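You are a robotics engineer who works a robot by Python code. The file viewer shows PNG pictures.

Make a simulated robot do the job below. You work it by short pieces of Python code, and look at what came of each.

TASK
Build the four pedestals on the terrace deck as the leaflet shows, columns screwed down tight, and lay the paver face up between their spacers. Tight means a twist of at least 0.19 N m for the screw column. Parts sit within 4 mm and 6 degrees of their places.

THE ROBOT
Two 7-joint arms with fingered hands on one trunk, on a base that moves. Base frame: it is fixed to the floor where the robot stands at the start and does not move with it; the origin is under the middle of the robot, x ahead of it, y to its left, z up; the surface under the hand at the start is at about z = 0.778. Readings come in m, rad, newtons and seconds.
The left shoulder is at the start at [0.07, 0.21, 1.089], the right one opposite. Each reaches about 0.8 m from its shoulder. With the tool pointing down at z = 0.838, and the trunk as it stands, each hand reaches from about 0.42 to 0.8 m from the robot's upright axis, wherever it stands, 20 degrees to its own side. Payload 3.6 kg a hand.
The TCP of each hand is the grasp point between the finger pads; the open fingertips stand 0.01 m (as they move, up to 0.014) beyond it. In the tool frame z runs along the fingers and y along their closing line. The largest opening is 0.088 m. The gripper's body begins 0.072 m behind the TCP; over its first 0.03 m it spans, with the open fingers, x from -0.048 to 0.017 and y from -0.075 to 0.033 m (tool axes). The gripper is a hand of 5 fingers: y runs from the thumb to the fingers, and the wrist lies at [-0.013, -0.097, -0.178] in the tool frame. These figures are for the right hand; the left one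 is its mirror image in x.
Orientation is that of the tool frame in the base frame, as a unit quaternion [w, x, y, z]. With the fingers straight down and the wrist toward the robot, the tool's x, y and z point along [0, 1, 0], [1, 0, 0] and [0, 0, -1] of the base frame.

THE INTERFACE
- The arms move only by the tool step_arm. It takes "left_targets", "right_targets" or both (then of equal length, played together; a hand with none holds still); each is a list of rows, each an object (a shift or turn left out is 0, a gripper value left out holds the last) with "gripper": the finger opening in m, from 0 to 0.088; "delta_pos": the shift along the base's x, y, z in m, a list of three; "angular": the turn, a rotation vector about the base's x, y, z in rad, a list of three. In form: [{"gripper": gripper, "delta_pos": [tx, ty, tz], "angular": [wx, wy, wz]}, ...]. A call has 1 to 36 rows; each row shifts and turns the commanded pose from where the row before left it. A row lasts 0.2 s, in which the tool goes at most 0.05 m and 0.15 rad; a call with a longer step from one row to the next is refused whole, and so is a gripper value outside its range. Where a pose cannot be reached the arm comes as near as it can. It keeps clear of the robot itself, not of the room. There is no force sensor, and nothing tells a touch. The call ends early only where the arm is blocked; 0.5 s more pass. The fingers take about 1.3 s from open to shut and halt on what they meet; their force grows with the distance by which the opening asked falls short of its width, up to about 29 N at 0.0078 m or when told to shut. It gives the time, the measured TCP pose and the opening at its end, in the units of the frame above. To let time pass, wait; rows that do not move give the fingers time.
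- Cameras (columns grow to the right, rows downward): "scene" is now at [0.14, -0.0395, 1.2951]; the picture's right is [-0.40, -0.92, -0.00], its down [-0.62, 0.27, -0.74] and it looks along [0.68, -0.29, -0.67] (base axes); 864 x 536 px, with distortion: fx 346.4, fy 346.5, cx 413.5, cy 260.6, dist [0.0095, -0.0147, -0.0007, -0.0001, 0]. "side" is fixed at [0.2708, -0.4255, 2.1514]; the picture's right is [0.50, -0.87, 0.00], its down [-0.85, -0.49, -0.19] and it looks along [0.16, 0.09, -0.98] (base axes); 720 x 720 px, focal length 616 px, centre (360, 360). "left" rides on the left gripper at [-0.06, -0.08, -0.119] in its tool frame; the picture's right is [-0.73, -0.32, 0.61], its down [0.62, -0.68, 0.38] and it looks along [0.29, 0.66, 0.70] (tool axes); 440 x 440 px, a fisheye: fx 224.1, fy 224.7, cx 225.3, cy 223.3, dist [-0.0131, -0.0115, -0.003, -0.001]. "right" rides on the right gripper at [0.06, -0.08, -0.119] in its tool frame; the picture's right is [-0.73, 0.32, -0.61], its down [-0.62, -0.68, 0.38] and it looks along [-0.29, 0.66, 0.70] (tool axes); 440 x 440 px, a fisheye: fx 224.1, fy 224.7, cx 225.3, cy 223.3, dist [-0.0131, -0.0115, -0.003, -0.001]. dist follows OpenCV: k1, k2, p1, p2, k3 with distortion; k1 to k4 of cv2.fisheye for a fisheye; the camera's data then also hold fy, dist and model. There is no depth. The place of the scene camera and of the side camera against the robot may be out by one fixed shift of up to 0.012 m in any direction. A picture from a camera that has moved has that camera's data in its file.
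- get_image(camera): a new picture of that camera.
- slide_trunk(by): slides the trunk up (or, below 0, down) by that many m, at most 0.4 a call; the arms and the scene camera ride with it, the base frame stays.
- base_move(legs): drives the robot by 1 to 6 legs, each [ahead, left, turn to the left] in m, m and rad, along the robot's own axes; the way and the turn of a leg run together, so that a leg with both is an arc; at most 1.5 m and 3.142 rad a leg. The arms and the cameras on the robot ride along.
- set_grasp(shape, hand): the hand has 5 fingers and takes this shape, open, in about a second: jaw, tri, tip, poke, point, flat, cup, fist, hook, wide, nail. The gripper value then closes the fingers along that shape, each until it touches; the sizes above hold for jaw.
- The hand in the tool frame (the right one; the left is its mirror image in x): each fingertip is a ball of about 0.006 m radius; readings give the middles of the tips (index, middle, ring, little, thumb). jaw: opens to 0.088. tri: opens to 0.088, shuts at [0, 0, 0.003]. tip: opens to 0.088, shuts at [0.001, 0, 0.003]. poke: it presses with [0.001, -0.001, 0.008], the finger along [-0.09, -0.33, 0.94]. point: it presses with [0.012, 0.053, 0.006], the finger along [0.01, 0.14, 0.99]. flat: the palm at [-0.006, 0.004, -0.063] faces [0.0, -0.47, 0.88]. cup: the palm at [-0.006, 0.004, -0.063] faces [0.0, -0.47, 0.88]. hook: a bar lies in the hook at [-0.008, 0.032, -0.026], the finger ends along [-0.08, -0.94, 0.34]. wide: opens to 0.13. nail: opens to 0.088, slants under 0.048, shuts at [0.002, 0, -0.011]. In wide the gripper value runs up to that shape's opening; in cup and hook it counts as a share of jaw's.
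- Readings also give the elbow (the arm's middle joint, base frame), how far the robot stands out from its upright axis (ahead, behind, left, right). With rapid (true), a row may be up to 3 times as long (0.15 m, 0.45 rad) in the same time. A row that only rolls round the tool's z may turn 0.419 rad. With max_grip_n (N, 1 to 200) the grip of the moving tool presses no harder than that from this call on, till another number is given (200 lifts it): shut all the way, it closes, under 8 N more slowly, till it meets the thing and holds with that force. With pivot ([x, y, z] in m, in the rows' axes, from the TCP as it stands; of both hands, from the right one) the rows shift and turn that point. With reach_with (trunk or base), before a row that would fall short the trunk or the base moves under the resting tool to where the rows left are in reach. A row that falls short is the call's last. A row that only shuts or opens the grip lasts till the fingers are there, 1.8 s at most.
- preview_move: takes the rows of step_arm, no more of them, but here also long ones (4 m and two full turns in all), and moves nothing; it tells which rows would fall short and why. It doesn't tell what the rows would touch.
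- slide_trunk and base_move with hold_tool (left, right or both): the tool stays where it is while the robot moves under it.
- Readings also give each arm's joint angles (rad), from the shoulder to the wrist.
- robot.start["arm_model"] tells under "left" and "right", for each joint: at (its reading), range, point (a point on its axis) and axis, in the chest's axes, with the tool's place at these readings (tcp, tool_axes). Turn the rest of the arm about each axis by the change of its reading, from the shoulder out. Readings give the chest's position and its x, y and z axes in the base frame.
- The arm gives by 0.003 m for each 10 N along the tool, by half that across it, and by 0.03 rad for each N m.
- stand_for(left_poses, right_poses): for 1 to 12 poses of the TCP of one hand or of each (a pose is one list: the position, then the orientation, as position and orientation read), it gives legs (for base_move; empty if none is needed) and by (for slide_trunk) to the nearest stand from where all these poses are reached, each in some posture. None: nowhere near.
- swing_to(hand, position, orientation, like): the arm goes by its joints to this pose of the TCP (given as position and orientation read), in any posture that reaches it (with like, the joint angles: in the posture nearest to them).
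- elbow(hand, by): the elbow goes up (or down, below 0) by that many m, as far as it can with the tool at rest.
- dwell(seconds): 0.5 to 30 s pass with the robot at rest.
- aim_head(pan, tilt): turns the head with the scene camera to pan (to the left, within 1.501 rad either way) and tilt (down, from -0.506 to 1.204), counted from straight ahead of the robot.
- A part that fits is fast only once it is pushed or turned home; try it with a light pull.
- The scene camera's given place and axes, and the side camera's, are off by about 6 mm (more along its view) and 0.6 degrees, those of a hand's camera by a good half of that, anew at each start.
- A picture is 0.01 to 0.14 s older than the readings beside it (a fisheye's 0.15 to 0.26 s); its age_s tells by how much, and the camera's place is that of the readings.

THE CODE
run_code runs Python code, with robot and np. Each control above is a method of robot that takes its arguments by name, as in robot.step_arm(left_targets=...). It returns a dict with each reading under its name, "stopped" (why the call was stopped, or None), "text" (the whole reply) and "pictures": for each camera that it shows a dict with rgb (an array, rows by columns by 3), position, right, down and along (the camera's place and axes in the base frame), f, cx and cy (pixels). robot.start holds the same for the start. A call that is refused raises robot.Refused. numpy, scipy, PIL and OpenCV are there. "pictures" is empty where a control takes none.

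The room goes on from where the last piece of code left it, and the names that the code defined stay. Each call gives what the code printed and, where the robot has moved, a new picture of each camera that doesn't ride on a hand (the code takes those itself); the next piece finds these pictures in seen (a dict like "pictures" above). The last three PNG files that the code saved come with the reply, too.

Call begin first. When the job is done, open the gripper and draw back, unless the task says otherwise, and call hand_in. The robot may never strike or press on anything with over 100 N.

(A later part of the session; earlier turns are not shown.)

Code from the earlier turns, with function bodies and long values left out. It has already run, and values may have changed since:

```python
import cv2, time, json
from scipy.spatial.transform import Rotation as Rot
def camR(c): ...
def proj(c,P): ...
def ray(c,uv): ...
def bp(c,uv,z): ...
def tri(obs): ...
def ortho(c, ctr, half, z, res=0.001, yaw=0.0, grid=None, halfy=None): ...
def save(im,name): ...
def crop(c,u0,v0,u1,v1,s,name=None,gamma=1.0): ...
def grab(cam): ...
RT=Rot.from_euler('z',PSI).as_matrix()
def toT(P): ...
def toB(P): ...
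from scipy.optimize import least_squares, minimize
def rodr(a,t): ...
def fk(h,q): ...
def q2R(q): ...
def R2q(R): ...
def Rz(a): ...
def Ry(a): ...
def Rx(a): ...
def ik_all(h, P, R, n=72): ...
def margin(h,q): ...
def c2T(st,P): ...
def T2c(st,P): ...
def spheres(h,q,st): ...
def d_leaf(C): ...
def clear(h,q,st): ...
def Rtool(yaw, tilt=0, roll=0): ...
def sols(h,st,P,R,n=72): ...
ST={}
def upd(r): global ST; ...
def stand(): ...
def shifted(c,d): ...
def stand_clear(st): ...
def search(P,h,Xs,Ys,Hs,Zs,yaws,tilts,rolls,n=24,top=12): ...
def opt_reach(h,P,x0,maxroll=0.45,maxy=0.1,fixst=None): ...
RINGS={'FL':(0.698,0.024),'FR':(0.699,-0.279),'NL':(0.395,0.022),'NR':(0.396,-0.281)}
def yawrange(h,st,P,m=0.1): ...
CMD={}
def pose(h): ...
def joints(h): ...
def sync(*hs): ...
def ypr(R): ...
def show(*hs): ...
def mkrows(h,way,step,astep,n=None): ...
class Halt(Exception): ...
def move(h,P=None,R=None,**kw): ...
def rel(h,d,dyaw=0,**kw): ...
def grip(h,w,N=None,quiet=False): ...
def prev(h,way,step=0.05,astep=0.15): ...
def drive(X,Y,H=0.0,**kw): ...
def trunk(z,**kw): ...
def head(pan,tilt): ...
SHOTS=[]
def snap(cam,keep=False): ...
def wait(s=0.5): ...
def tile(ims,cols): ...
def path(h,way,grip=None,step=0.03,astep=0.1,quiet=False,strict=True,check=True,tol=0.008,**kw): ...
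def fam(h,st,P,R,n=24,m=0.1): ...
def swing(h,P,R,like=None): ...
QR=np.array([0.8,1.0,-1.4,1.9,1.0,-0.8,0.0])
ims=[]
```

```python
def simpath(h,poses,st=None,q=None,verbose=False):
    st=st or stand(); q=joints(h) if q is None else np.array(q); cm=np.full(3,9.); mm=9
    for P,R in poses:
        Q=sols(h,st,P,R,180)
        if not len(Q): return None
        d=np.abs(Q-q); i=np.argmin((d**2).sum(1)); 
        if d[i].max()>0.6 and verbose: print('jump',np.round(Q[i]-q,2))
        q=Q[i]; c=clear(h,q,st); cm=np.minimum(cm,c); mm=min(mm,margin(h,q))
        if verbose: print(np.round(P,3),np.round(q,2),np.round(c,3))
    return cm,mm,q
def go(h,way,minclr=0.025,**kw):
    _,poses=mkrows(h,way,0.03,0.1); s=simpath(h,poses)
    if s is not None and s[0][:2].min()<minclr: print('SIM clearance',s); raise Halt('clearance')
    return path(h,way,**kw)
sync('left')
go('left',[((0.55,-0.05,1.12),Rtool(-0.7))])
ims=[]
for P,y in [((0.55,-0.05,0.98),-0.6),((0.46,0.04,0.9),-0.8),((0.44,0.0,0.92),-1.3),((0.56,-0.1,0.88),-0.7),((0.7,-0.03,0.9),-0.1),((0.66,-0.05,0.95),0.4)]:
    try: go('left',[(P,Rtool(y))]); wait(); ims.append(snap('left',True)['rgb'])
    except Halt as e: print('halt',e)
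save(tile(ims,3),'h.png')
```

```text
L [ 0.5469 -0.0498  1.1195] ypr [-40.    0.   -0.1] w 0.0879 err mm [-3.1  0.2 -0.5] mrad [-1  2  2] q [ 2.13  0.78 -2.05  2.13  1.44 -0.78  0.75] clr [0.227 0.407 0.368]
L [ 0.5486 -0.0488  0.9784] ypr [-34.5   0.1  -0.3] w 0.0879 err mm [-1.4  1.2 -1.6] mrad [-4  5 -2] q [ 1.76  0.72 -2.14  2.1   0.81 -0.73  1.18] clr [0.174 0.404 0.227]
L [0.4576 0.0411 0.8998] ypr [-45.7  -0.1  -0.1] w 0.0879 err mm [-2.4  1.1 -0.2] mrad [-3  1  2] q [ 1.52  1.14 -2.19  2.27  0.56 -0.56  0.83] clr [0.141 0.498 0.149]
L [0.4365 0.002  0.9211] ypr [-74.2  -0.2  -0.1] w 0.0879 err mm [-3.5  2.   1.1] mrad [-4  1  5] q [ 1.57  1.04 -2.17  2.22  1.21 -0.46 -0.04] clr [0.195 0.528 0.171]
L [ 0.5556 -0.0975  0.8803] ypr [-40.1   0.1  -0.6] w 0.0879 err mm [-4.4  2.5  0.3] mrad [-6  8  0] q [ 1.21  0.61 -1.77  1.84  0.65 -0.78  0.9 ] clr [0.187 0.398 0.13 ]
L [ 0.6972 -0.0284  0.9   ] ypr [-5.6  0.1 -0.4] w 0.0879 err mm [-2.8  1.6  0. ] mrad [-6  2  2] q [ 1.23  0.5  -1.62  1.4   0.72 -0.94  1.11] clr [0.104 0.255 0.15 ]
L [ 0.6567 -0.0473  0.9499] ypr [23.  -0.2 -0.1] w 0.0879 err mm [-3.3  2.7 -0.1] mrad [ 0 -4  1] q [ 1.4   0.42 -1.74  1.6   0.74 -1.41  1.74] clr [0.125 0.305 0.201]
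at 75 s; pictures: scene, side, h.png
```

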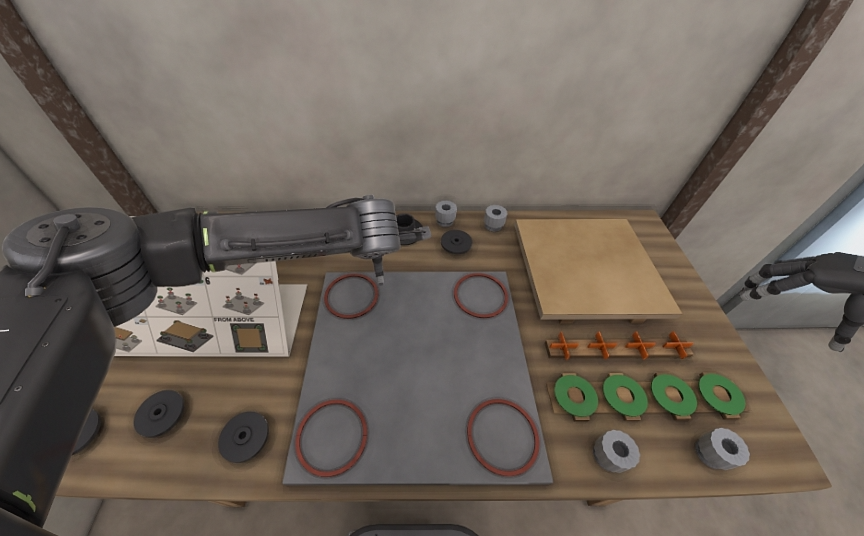

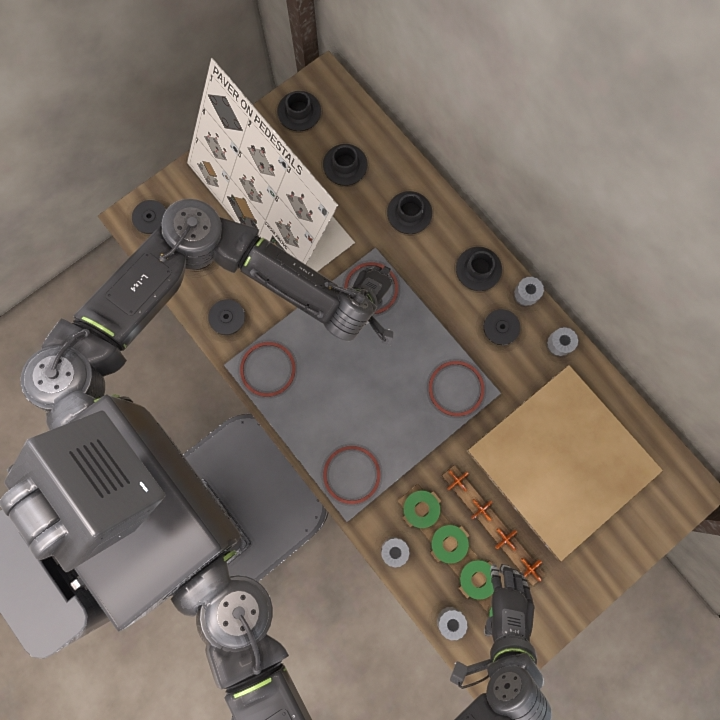

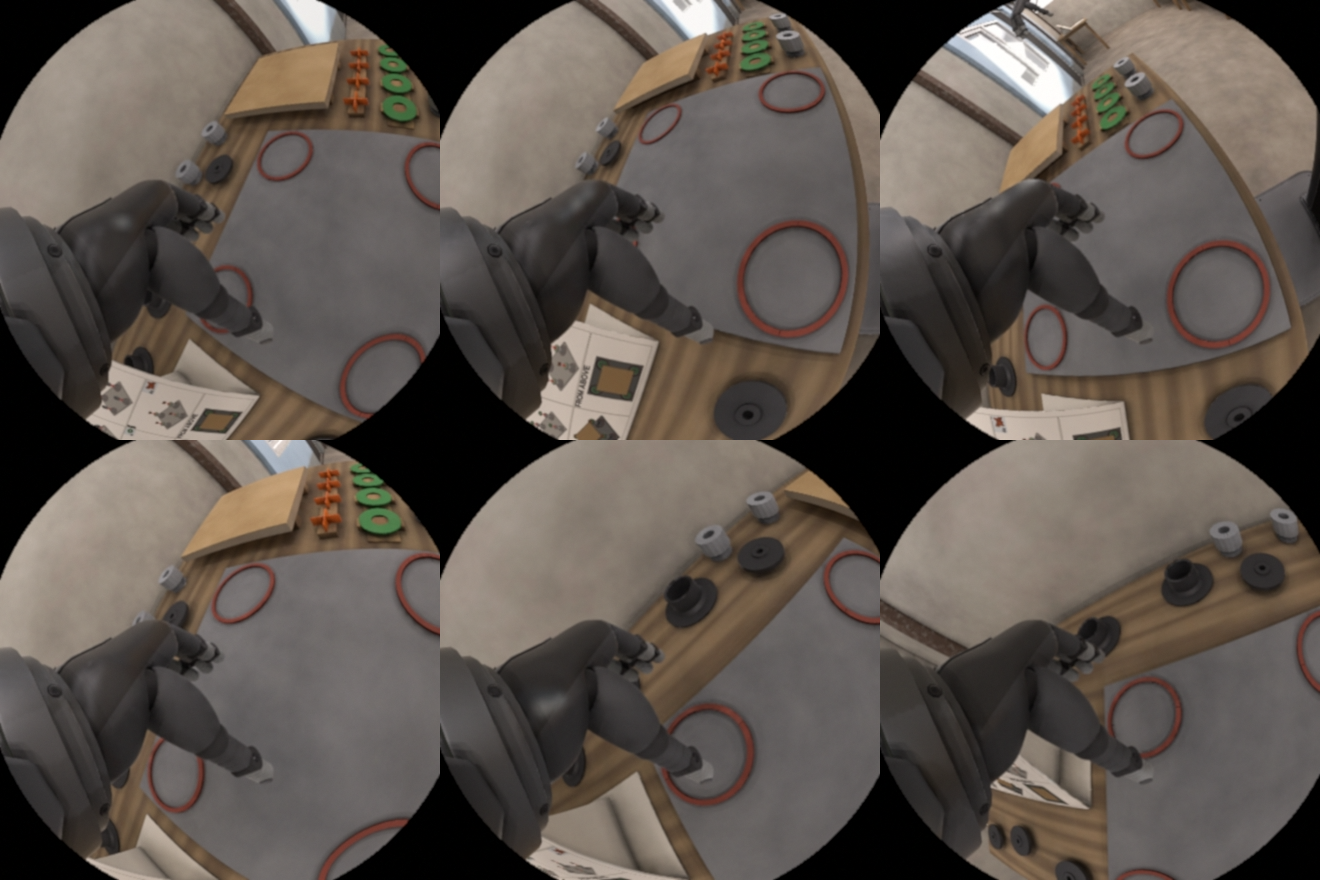

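```python
go('left',[((0.52,-0.02,1.1),Rtool(-0.5)),((0.42,0.25,1.12),Rtool(-0.5))])
for pan,tilt in [(0,0.85),(0.4,1.0),(-0.45,1.0),(0,1.15)]:
    head(pan,tilt); wait(); snap('scene',True)
trunk(1.12)
for pan,tilt in [(0,0.9),(0.4,0.8),(-0.45,0.8)]:
    head(pan,tilt); wait(); snap('scene',True)
snap('side',True)
head(0,0.9)
from scipy.ndimage import map_coordinates, gaussian_filter1d
def Tcam(c):
    # raw camera in table frame
    d=dict(c); R=RT.T@camR(c); d['position']=toT(c['position']); d['right'],d['down'],d['along']=R.T; return d
CAL={k:np.zeros(6) for k in ('scene','side','left','right')}; CAL['shift']=np.zeros(3)
def cc(c,cal=None):
    cal=cal or CAL; d=Tcam(c); R=camR(d); x=cal[c['name']]
    d['position']=d['position']+R@x[:3]
    if c['name']=='scene': d['position']=d['position']+Rz(c['st'][2])@cal['shift']
    R=R@Rot.from_rotvec(x[3:]).as_matrix(); d['right'],d['down'],d['along']=R.T; return d
def circ(ctr,r,z,a): return np.stack([ctr[0]+r*np.cos(a),ctr[1]+r*np.sin(a),np.zeros_like(a)+z],-1)
def samp(img,uv): return map_coordinates(img,[uv[...,1],uv[...,0]],order=1,mode='nearest')
def redness(c):
    im=c['rgb'].astype(float); return (im[...,0]-im[...,1])
def ringpts(c,ctr,z=0.776,n=72,w=0.02):
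    d=cc(c); a=np.linspace(0,2*np.pi,n,endpoint=False); rr=np.linspace(0.0585-w,0.0585+w*0.6,161)
    P=np.stack([circ(ctr,r,z,a) for r in rr],1); uv=proj(d,P); red=redness(c); V=samp(red,uv); lum=samp(c['rgb'].astype(float).mean(2),uv); out=[]
    for i in range(n):
        u=uv[i]
        if u.min()<3 or u[:,0].max()>red.shape[1]-4 or u[:,1].max()>red.shape[0]-4: continue
        if c['name'] in('left','right') and np.hypot(*(u-220).T).max()>235: continue
        v=V[i]; k=np.argmax(v); b=np.median(v[:20])
        if v[k]-b<35 or abs(b)>14: continue
        hf=(v[k]+b)/2; lo=np.where(v[:k]<hf)[0]; hi=np.where(v[k:]<hf)[0]
        if not len(lo) or not len(hi): continue
        i0=lo[-1]; i1=hi[0]+k
        if i1>150 or i0<10 or v[i1:].min()>b+8 or abs(lum[i,0]-lum[i,-1])>25: continue
        t0=i0+(hf-v[i0])/(v[i0+1]-v[i0]); t1=i1-1+(v[i1-1]-hf)/(v[i1-1]-v[i1])
        f=lambda t:np.array([np.interp(t,np.arange(161),u[:,0]),np.interp(t,np.arange(161),u[:,1])])
        out.append((f(t0),f(t1)))
    return np.array(out).reshape(-1,2,2)
OBS=[(i,k,ringpts(c,v)) for i,c in enumerate(SHOTS) for k,v in RINGS.items()]
print([(SHOTS[i]['name'][0],i,k,len(o)) for i,k,o in OBS if len(o)>8])
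```

```text
L [0.4183 0.2499 1.1192] ypr [-28.7  -0.   -0.3] w 0.0879 err mm [-1.7 -0.1 -0.8] mrad [-4  2  0] q [ 1.81  1.95 -1.57  2.3   1.75 -1.16 -0.16] clr [0.236 0.484 0.369]
stand [ 0.0782 -0.1262  0.0003  1.1236]
[('r', 0, 'FL', 26), ('r', 0, 'FR', 47), ('r', 0, 'NL', 25), ('r', 0, 'NR', 54), ('r', 1, 'FL', 18), ('r', 1, 'FR', 33), ('r', 1, 'NR', 57), ('r', 2, 'FL', 9), ('r', 2, 'FR', 14), ('r', 2, 'NL', 37), ('r', 2, 'NR', 53), ('r', 3, 'FL', 19), ('r', 3, 'FR', 12), ('r', 3, 'NL', 34), ('r', 3, 'NR', 48), ('r', 4, 'FL', 15), ('r', 4, 'FR', 32), ('r', 4, 'NL', 15), ('r', 4, 'NR', 31), ('r', 5, 'FL', 28), ('r', 5, 'FR', 35), ('r', 5, 'NR', 42), ('r', 6, 'FR', 36), ('r', 6, 'NL', 32), ('r', 6, 'NR', 51), ('r', 7, 'FL', 26), ('r', 7, 'FR', 19), ('r', 7, 'NL', 28), ('r', 7, 'NR', 18), ('r', 8, 'FR', 58), ('r', 9, 'FR', 61), ('r', 10, 'FL', 27), ('r', 10, 'FR', 36), ('r', 11, 'FR', 34), ('r', 11, 'NL', 30), ('r', 11, 'NR', 47), ('l', 12, 'FL', 21), ('l', 12, 'FR', 27), ('l', 12, 'NL', 39), ('l', 12, 'NR', 25), ('l', 13, 'NL', 56), ('l', 13, 'NR', 27), ('l', 14, 'FL', 34), ('l', 14, 'NL', 61), ('l', 14, 'NR', 24), ('l', 15, 'FL', 30), ('l', 15, 'FR', 33), ('l', 15, 'NR', 21), ('l', 16, 'FL', 60), ('l', 16, 'FR', 27), ('l', 17, 'FL', 47), ('l', 17, 'FR', 20), ('s', 18, 'FL', 47), ('s', 18, 'FR', 46), ('s', 18, 'NL', 70), ('s', 18, 'NR', 57), ('s', 19, 'FL', 43), ('s', 19, 'FR', 45), ('s', 19, 'NL', 71), ('s', 19, 'NR', 55), ('s', 20, 'FL', 48), ('s', 20, 'FR', 46), ('s', 20, 'NL', 70), ('s', 20, 'NR', 60), ('s', 21, 'FL', 44), ('s', 21, 'FR', 42), ('s', 21, 'NL', 72), ('s', 21, 'NR', 54), ('s', 22, 'FL', 47), ('s', 22, 'FR', 45), ('s', 22, 'NL', 72), ('s', 22, 'NR', 56), ('s', 23, 'FL', 42), ('s', 23, 'FR', 42), ('s', 23, 'NL', 64), ('s', 23, 'NR', 41), ('s', 24, 'FL',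 56), ('s', 24, 'FR', 47), ('s', 24, 'NL', 45), ('s', 24, 'NR', 72), ('s', 25, 'FL', 69), ('s', 25, 'FR', 71), ('s', 25, 'NL', 72), ('s', 25, 'NR', 72)]
at 96 s; pictures: scene, side
```

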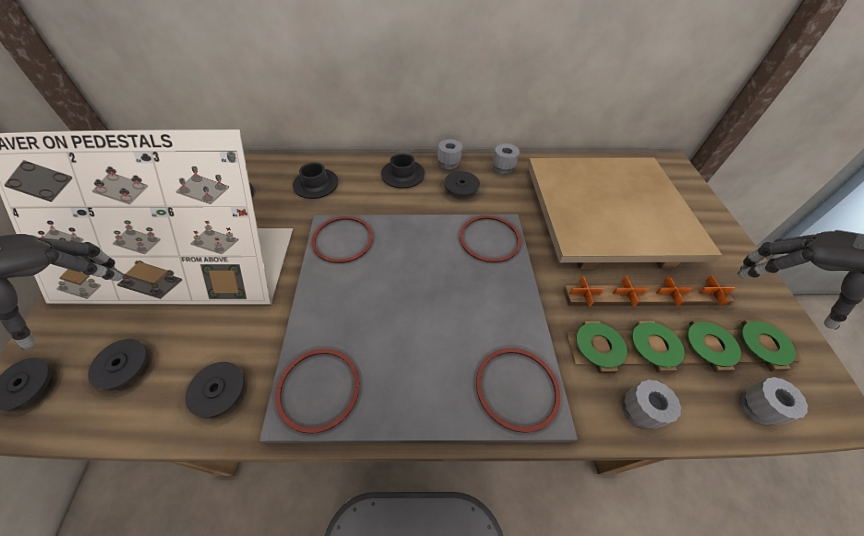

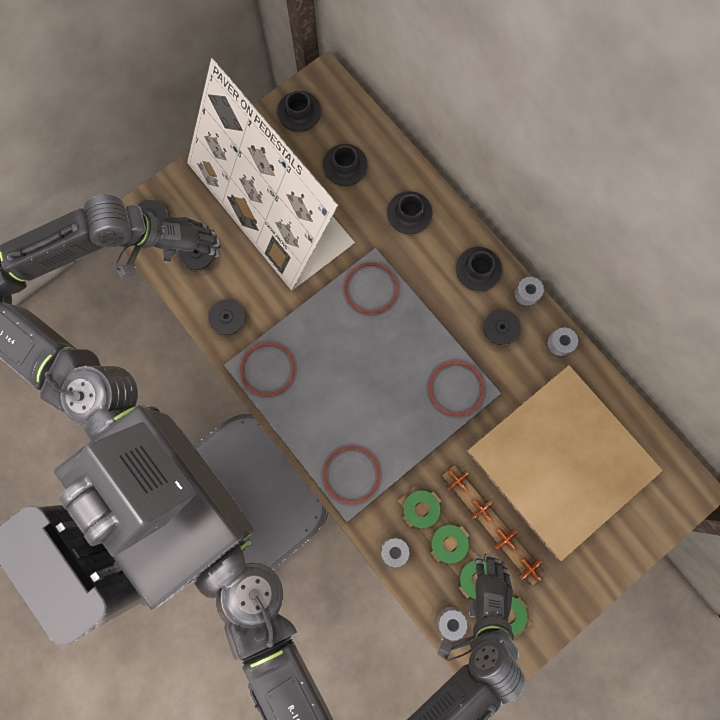

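```python
keys=list(RINGS)
def ringres(d,pts,ctr,r,z):
    P=bp(d,pts,z); v=P[:,:2]-ctr; rr=np.linalg.norm(v,axis=1); a=np.arctan2(v[:,1],v[:,0])
    u0=proj(d,circ(ctr,r,z,a)); t=proj(d,circ(ctr,r,z,a+0.01))-u0; t/=np.linalg.norm(t,axis=1,keepdims=True)
    e=pts-u0; return e[:,0]*t[:,1]-e[:,1]*t[:,0]
def unpack(x):
    cal={k:x[6*i:6*i+6] for i,k in enumerate(('scene','side','left','right'))}; cal['shift']=x[24:27]
    return cal,x[27:35].reshape(4,2),x[35],x[36]
def resid(x,per=False):
    cal,ctr,r,z=unpack(x); out=[]; D=[cc(c,cal) for c in SHOTS]
    for i,k,o in OBS:
        if len(o)>8: out.append(ringres(D[i],o.mean(1),ctr[keys.index(k)],r,z))
    if per: return out
    return np.concatenate(out+[x[:24]/np.tile([.006]*3+[.01]*3,4)*0.5,x[24:27]/0.007*0.5])
x0=np.concatenate([np.zeros(27),np.array([RINGS[k] for k in keys]).ravel(),[0.0585,0.776]])
for it in range(2):
    o=least_squares(resid,x0,loss='soft_l1',f_scale=0.4,x_scale=1e-3); x0=o.x
    cal,ctr,r,z=unpack(o.x); CAL.update(cal); RINGS={k:ctr[i].copy() for i,k in enumerate(keys)}
    if it==0: OBS=[(i,k,ringpts(c,v,z,w=0.014)) for i,c in enumerate(SHOTS) for k,v in RINGS.items()]
print({k:np.round(v*1000,1) for k,v in CAL.items()}); print(RINGS,r,z)
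rs=resid(o.x,True); print('rms px',np.sqrt(np.mean(np.concatenate(rs)**2)))
for i,c in enumerate(SHOTS):
    s=c['name']+str(i)
    for j,k,ob in OBS:
        if j==i and len(ob)>25:
            d=cc(c); f=least_squares(lambda p:ringres(d,ob.mean(1),p,r,z),RINGS[k],loss='soft_l1',f_scale=0.4,x_scale=1e-3)
            s+=f' {k}{np.round((f.x-RINGS[k])*1000,1)}'
    print(s)
print([np.linalg.norm(RINGS[a]-RINGS[b]) for a,b in [('FL','FR'),('NL','NR'),('FL','NL'),('FR','NR'),('FL','NR'),('FR','NL')]])
```

```text
{'scene': array([  2.7,  -3.6,   9.8, -10.8,  -0.7,   3.6]), 'side': array([  1. ,   2.1, -17.9,   0. ,   1.1,   5.7]), 'left': array([-4.2, -2.8, -5.2,  2.9,  2.4,  7.3]), 'right': array([ 7.6, -3.6, -7.4, -0.3,  7.1,  4.2]), 'shift': array([-1.3,  0.7, 15. ])}
{'FL': array([0.6984, 0.0185]), 'FR': array([ 0.6981, -0.2859]), 'NL': array([0.3934, 0.0186]), 'NR': array([ 0.3933, -0.2863])} 0.05916246018170982 0.7884592617133092
rms px 0.3124261328774422
right0 FR[-0.4  0.5] NR[-0.6  0.3]
right1 NR[ 0.2 -1.5]
right2 NL[-0.1  0.4] NR[0.1 0. ]
right3 NL[-1.3 -0.2] NR[-0.5  0.2]
right4 FR[ 0.  -0.8]
right5 FL[-1.2 -0.9] FR[-0.7 -0.5] NR[-0.6 -0.6]
right6 FR[ 0.6 -0.4] NL[-0.1  2.1] NR[-0.3  0.6]
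right7 FL[ 0.5 -0.1] FR[ 0.1 -1.2]
right8 FR[-0.3  1.1]
right9 FR[ 0.1 -0.2]
right10 FL[-0.3  0.3] FR[-0.1  0.4]
right11 FR[ 0.3 -0.3] NR[0.9 0.2]
left12 FR[ 0.2 -0.2] NL[-0.5  0.1]
left13 NL[-0.2 -0. ]
left14 NL[1.  0.6]
left15
left16 FL[ 0.  -0.5] FR[-0.6 -0.2]
left17 FL[ 1.4 -0.3]
scene18 FL[-0.   0.3] FR[0.2 0. ] NL[-0.   0.1] NR[-0.   0.2]
scene19 FL[-0.2  0.2] FR[ 0.1 -0.2] NL[ 0.1 -0. ] NR[ 0.1 -0. ]
scene20 FL[-0.2  0. ] FR[ 0.1 -0.2] NL[-0.1 -0.1] NR[0.  0.1]
scene21 FL[-0.3 -0.2] FR[ 0.1 -0.4] NL[ 0.  -0.3] NR[ 0.1 -0.1]
scene22 FL[-0.2  0.2] FR[-0. -0.] NL[-0.  -0.1] NR[-0.   0.1]
scene23 FL[-0.4  0.2] FR[-0.1 -0.1] NL[-0.  -0.1] NR[0.1 0.1]
scene24 FL[-0.1  0.1] FR[ 0.3 -0.1] NL[ 0.1 -0.1] NR[0.  0.2]
side25 FL[-0.2  0.1] FR[ 0.1 -0.2] NL[ 0. -0.] NR[0.1 0.1]
[np.float64(0.30437396537756384), np.float64(0.30491078553495227), np.float64(0.3049459608036559), np.float64(0.30470822572217465), np.float64(0.43119058567074053), np.float64(0.430729118622951)]
at 96 s; pictures: none, as the robot has not moved
```

```python
trunk(1.22); ims=[]
for P,R in [((0.55,-0.33,0.95),Rtool(0.7)),((0.56,-0.27,0.9),Rtool(0.6,-0.55,0)),((0.5,-0.2,0.9),Rtool(0.6,0.35,0)),((0.55,-0.28,0.9),Rtool(0.7,0,0.5)),((0.6,-0.3,0.92),Rtool(0.7,0,-0.5)),((0.5,-0.3,0.92),Rtool(0.7,-0.2,-0.6))]:
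    try: go('right',[(P,R)]); wait(); ims.append(snap('right',True)['rgb'])
    except Halt as e: print('halt',e)
go('right',[((0.45,-0.58,1.06),Rtool(0.8))])
go('left',[((0.45,0.03,1.05),Rtool(-0.7))])
for P,R in [((0.54,-0.05,0.92),Rtool(-0.6,-0.5,0)),((0.48,-0.08,0.9),Rtool(-0.6,0.35,0)),((0.52,-0.05,0.92),Rtool(-0.7,0,-0.5)),((0.55,-0.04,0.92),Rtool(-0.7,0,0.5)),((0.48,-0.02,0.92),Rtool(-0.7,-0.2,0.6))]:
    try: go('left',[(P,R)]); wait(); ims.append(snap('left',True)['rgb'])
    except Halt as e: print('halt',e)
go('left',[((0.45,0.03,1.1),Rtool(-0.7))])
save(tile(ims,4),'h.png')
```

```text
stand [ 0.0775 -0.1273  0.0003  1.2209]
R [ 0.5492 -0.3297  0.95  ] ypr [40.3  0.3  0.1] w 0.0877 err mm [-0.8  0.3  0. ] mrad [-3  5  3] q [ 1.03  1.16 -1.26  2.08  1.16 -0.88  0.24] clr [0.423 0.405 0.2  ]
R [ 0.5585 -0.268   0.8992] ypr [ 34.6 -31.4  -0.2] w 0.0877 err mm [-1.5  2.  -0.8] mrad [-4  0  2] q [ 0.38  1.04 -0.94  2.08  0.01 -0.37  0.96] clr [0.379 0.41  0.144]
R [ 0.5002 -0.1981  0.8997] ypr [34.9 20.1  0.5] w 0.0877 err mm [ 0.2  1.9 -0.3] mrad [5 5 6] q [ 1.12  0.66 -1.44  2.01  0.99 -1.35  0.73] clr [0.296 0.447 0.144]
R [ 0.548  -0.2803  0.9001] ypr [40.1  0.  28.9] w 0.0877 err mm [-2.  -0.3  0.1] mrad [3 3 0] q [ 0.89  1.   -1.22  1.72  1.77 -0.78 -0.12] clr [0.38  0.395 0.135]
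R [ 0.5991 -0.2989  0.9204] ypr [ 40.1   0.2 -28.4] w 0.0877 err mm [-0.9  1.1  0.4] mrad [1 5 0] q [ 1.03  0.9  -1.4   2.06  0.43 -1.13  0.47] clr [0.375 0.365 0.168]
R [ 0.4989 -0.3019  0.9208] ypr [ 40.3 -11.3 -33.9] w 0.0877 err mm [-1.1 -1.9  0.8] mrad [4 8 4] q [ 0.78  1.08 -1.47  2.45 -0.14 -1.24  0.77] clr [0.399 0.473 0.168]
R [ 0.4503 -0.5817  1.0604] ypr [46.3 -0.1  0.2] w 0.0877 err mm [ 0.3 -1.7  0.4] mrad [4 1 7] q [ 1.1   1.85 -1.17  1.86  2.19 -1.05 -0.94] clr [0.696 0.507 0.311]
PREVIEW: left hand would fall short: row 6, 8 (row 6: joint 4 at its end (1 is at the shoulder); short by 0.029 m and 0.017 rad; the last pose is in reach with the trunk moved by -0.05 m; with reach_with the robot looks for a place from which the rows are in reach)
left fingertips at the last pose, as now bent (base frame): [[0.451, -0.18, 1.049], [0.463, -0.174, 1.048], [0.476, -0.167, 1.051], [0.486, -0.159, 1.067], [0.407, -0.091, 1.049]]
Traceback (most recent call last):
  File "code19", line 7, in <module>
    go('left',[((0.45,0.03,1.05),Rtool(-0.7))])
    ~~^^^^^^^^^^^^^^^^^^^^^^^^^^^^^^^^^^^^^^^^^
  File "code16", line 15, in go
    return path(h,way,**kw)
  File "code14", line 9, in path
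    print('PREVIEW:',pv['text'][:900]); raise Halt('preview')
                                        ^^^^^^^^^^^^^^^^^^^^^
Halt: preview
at 117 s; pictures: scene, side
```

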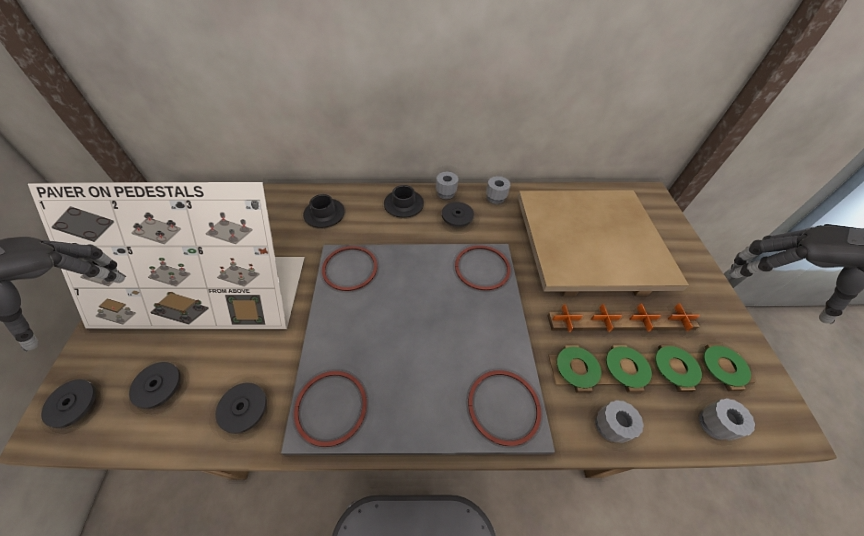

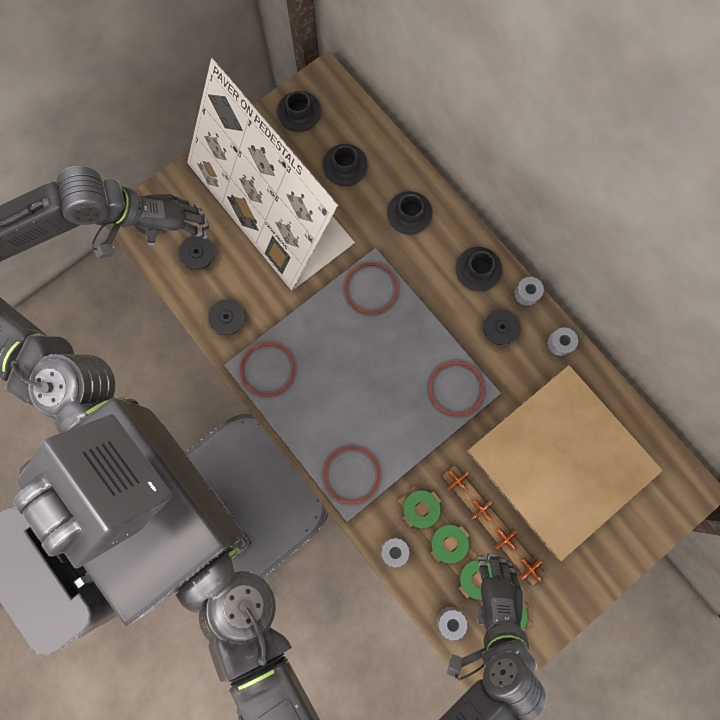

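```python
zr=z
def resid2(x):
    cal,ctr,r,z=unpack(x[:37]); out=[]; pri=[]; D=[]
    for i,c in enumerate(SHOTS):
        e=x[37+6*i:43+6*i]; cl=dict(cal); cl[c['name']]=cal[c['name']]+e; D.append(cc(c,cl)); pri.append(e/np.array([.0004]*3+[.0015]*3))
    for i,k,o in OBS:
        if len(o)>8:
            e=ringres(D[i],o.mean(1),ctr[keys.index(k)],r,z)/0.6; out.append(e/(1+e*e)**0.25)
    return np.concatenate(out+pri+[x[:24]/np.tile([.004]*3+[.008]*3,4),x[24:27]/0.007])
# start again from the nominal height
CAL['right'][:3]*=0.2; CAL['left'][:3]*=0.2; CAL['shift'][2]-=0.009; CAL['side'][2]+=0.009; zr=0.779
for it in range(2):
    OBS=[(i,k,ringpts(c,v,zr,w=0.016)) for i,c in enumerate(SHOTS) for k,v in RINGS.items()]
    x0=np.concatenate([CAL['scene'],CAL['side'],CAL['left'],CAL['right'],CAL['shift'],np.array([RINGS[k] for k in keys]).ravel(),[0.059,zr],np.zeros(6*len(SHOTS))])
    o=least_squares(resid2,x0,x_scale=1e-3,max_nfev=6)
    cal,ctr,rr_,zr=unpack(o.x[:37]); CAL.update(cal); RINGS={k:ctr[i].copy() for i,k in enumerate(keys)}
print({k:np.round(v*1000,1) for k,v in CAL.items()}); print(RINGS,rr_,zr)
cov=np.linalg.inv(o.jac.T@o.jac); print('sd',np.round(np.sqrt(np.diag(cov))[:37]*1000,2))
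print('per shot rms',np.round(np.sqrt((o.x[37:].reshape(-1,6)**2).mean(0))*1000,2))
```

```text
{'scene': array([  2.2,  -4.3,   8.5, -11. ,  -1.2,   2.9]), 'side': array([  0.7,   1.6, -12.3,  -0.9,   1.3,   4.5]), 'left': array([-1.1, -1. , -1.2, -0.2,  3.3,  7.1]), 'right': array([ 4.9, -1.7, -3. , -0.4,  4.5,  3.8]), 'shift': array([-1. ,  0.2,  7.9])}
{'FL': array([0.6982, 0.019 ]), 'FR': array([ 0.6984, -0.2858]), 'NL': array([0.3934, 0.0187]), 'NR': array([ 0.3936, -0.2863])} 0.05924031809718219 0.7825053964197161
sd [0.76 1.22 1.62 0.87 0.93 0.92 3.18 3.22 1.32 2.65 2.63 1.76 0.52 0.48 0.47 1.3  1.32 1.   0.41 0.34 0.41 0.75 0.76 0.75 0.93 0.95 1.93 0.35 0.34 0.3  0.29
 0.34 0.35 0.29 0.29 0.05 0.5 ]
per shot rms [0.21 0.26 0.33 0.76 0.79 0.86]
at 117 s; pictures: none, as the robot has not moved
```

```python
go('left',[((0.48,0.2,1.13),Rtool(-0.7)),((0.54,0.02,1.08),Rtool(-0.7))])
ims=[]
for P,R in [((0.55,-0.05,0.92),Rtool(-0.6,-0.5,0)),((0.5,-0.08,0.9),Rtool(-0.6,0.35,0)),((0.54,-0.05,0.92),Rtool(-0.7,0,-0.5)),((0.57,-0.04,0.92),Rtool(-0.7,0,0.5)),((0.52,-0.02,0.92),Rtool(-0.7,-0.2,0.6))]:
    try: go('left',[(P,R)]); wait(); ims.append(snap('left',True)['rgb'])
    except Halt as e: print('halt',e)
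go('left',[((0.54,0.0,1.1),Rtool(-0.7))])
def calibrate():
    global OBS,RINGS,zr,rr_
    OBS=[(i,k,ringpts(c,v,zr,w=0.016)) for i,c in enumerate(SHOTS) for k,v in RINGS.items()]
    x0=np.concatenate([CAL['scene'],CAL['side'],CAL['left'],CAL['right'],CAL['shift'],np.array([RINGS[k] for k in keys]).ravel(),[0.059,zr],np.zeros(6*len(SHOTS))])
    o=least_squares(resid2,x0,x_scale=1e-3,max_nfev=8)
    cal,ctr,rr_,zr=unpack(o.x[:37]); CAL.update(cal); RINGS={k:ctr[i].copy() for i,k in enumerate(keys)}
    print({k:np.round(v*1000,1) for k,v in CAL.items()}); print(RINGS,rr_,zr)
    print('per shot rms',np.round(np.sqrt((o.x[37:].reshape(-1,6)**2).mean(0))*1000,2))
calibrate()
import pickle; pickle.dump((CAL,RINGS,zr),open('cal.pkl','wb'))
```

```text
L [0.5419 0.0223 1.0808] ypr [-40.1  -0.1   0.2] w 0.0879 err mm [1.9 2.3 0.8] mrad [ 2 -3  0] q [ 1.76  1.08 -1.67  2.18  1.4  -0.99  0.48] clr [0.16  0.412 0.331]
L [ 0.551  -0.0487  0.9222] ypr [-34.6 -28.7   0. ] w 0.088 err mm [1.  1.3 2.2] mrad [-1 -1 -4] q [ 0.97  0.97 -1.58  2.17 -0.16 -0.67  1.37] clr [0.157 0.418 0.167]
L [ 0.5017 -0.0797  0.9006] ypr [-34.3  19.9  -0.1] w 0.088 err mm [1.7 0.3 0.6] mrad [-3 -1  1] q [ 1.39  0.57 -1.77  1.97  1.07 -1.17  0.91] clr [0.206 0.445 0.144]
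L [ 0.5416 -0.0495  0.9211] ypr [-40.2  -0.1 -28.6] w 0.088 err mm [1.6 0.5 1.1] mrad [-1 -2 -2] q [ 1.2   0.9  -1.58  1.84  1.63 -0.6   0.22] clr [0.11  0.405 0.156]
L [ 0.5728 -0.0406  0.9199] ypr [-40.2  -0.4  28.6] w 0.088 err mm [ 2.8 -0.6 -0.1] mrad [-5 -4 -2] q [ 1.34  0.65 -1.79  2.08  0.4  -1.27  0.85] clr [0.176 0.392 0.168]
L [ 0.5223 -0.0204  0.9217] ypr [-40.2 -11.5  34.4] w 0.088 err mm [ 2.3 -0.4  1.7] mrad [ 0 -1 -1] q [ 0.97  0.79 -1.63  2.33 -0.09 -1.41  0.83] clr [0.178 0.451 0.166]
L [ 0.5409 -0.0002  1.1017] ypr [-40.2  -0.1  -0.3] w 0.088 err mm [ 0.9 -0.2  1.7] mrad [-4  2 -2] q [ 1.47  0.98 -1.24  2.16  1.36 -1.22  0.5 ] clr [0.186 0.412 0.353]
{'scene': array([  2.2,  -4.2,   8.5, -10.8,  -1.2,   2.7]), 'side': array([  0.5,   1.4, -11.9,  -1. ,   1.4,   4.3]), 'left': array([-1.1, -0.6, -1. ,  0.2,  3.5,  6.7]), 'right': array([ 4.7, -1.6, -2.7, -0.3,  4.5,  3.6]), 'shift': array([-1. ,  0.2,  7.4])}
{'FL': array([0.6983, 0.0191]), 'FR': array([ 0.6985, -0.2857]), 'NL': array([0.3934, 0.0187]), 'NR': array([ 0.3937, -0.2862])} 0.05923696711542282 0.7820417155977554
per shot rms [0.24 0.26 0.32 0.77 0.83 0.82]
at 134 s; pictures: scene, side
```

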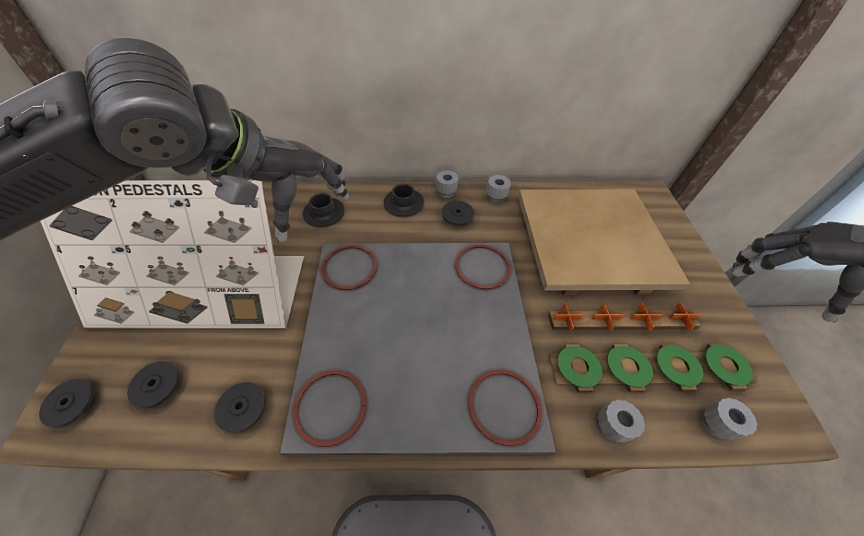

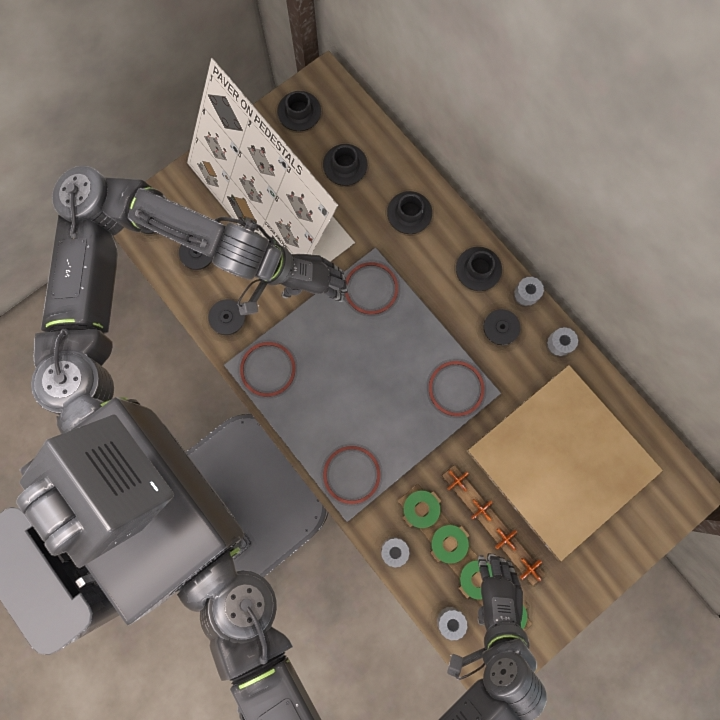

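```python
def vcam(c,P,half,n=400):
    d=cc(c); P=np.array(P,float); a=P-d['position']; L=np.linalg.norm(a); a/=L
    r=np.cross(a,[0,0,1.]); r/=np.linalg.norm(r); dn=np.cross(a,r)
    v=dict(position=d['position'],right=r,down=dn,along=a,f=n/2*L/half,cx=(n-1)/2,cy=(n-1)/2)
    U,V=np.meshgrid(np.arange(n),np.arange(n)); rays=ray(v,np.stack([U,V],-1).astype(float))
    uv=proj(d,d['position']+rays).astype(np.float32)
    v['rgb']=cv2.remap(np.ascontiguousarray(c['rgb']),uv[...,0],uv[...,1],cv2.INTER_CUBIC); return v
def draw(im,v,pts,col=(255,255,0),closed=True,dots=True):
    uv=proj(v,pts)
    if dots:
        for u in uv:
            if np.all(np.abs(u)<1e4): cv2.circle(im,(int(u[0]*16),int(u[1]*16)),12,col,-1,cv2.LINE_AA,4)
    else: cv2.polylines(im,[np.round(uv*16).astype(np.int32)],closed,col,1,cv2.LINE_AA,4)
AA=np.linspace(0,2*np.pi,40,endpoint=False)
def view(c,P,half=0.07,n=400,circles=(),pts=(),gamma=0.7,label=None):
    v=vcam(c,P,half,n); im=(255*(v['rgb']/255.)**gamma).astype(np.uint8)
    for k in circles: draw(im,v,circ(k[:2],k[3],k[2],AA),k[4] if len(k)>4 else (255,255,0))
    for k in pts: draw(im,v,np.array(k,float).reshape(-1,3),(0,255,255),dots=np.size(k)==3)
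    cv2.putText(im,label or c['name'],(4,14),cv2.FONT_HERSHEY_SIMPLEX,0.5,(255,255,255),1)
    return im
def best(P,n=4,shots=None):
    L=[]
    for i,c in enumerate(shots or SHOTS):
        d=cc(c); u=proj(d,np.array(P)); dist=np.linalg.norm(d['position']-P); H,W=c['rgb'].shape[:2]
        if not(20<u[0]<W-20 and 20<u[1]<H-20): continue
        if c['name']=='right' and (u[0]>215 and u[1]>165 or np.hypot(*(u-220))>215): continue
        if c['name']=='left' and (u[0]<235 and u[1]>165 or np.hypot(*(u-220))>215): continue
        L.append((dist/c['f'],i))
    return [i for _,i in sorted(L)[:n]]
ims=[]
for P in [(0.92,-0.10,0.79),(0.965,-0.215,0.80),(0.87,-0.24,0.79),(0.365,-0.475,0.80)]:
    for i in best(np.array(P),4): ims.append(view(SHOTS[i],P,label=SHOTS[i]['name']+str(i)))
save(tile(ims,4),'v.png')
ims=[]
for P in [(0.565,-0.445,0.79),(0.47,-0.44,0.785),(0.39,0.175,0.79)]:
    for i in best(np.array(P),4): ims.append(view(SHOTS[i],P,label=SHOTS[i]['name']+str(i)))
save(tile(ims,4),'v2.png')
```

```text
at 134 s; pictures: v.png, v2.png
```

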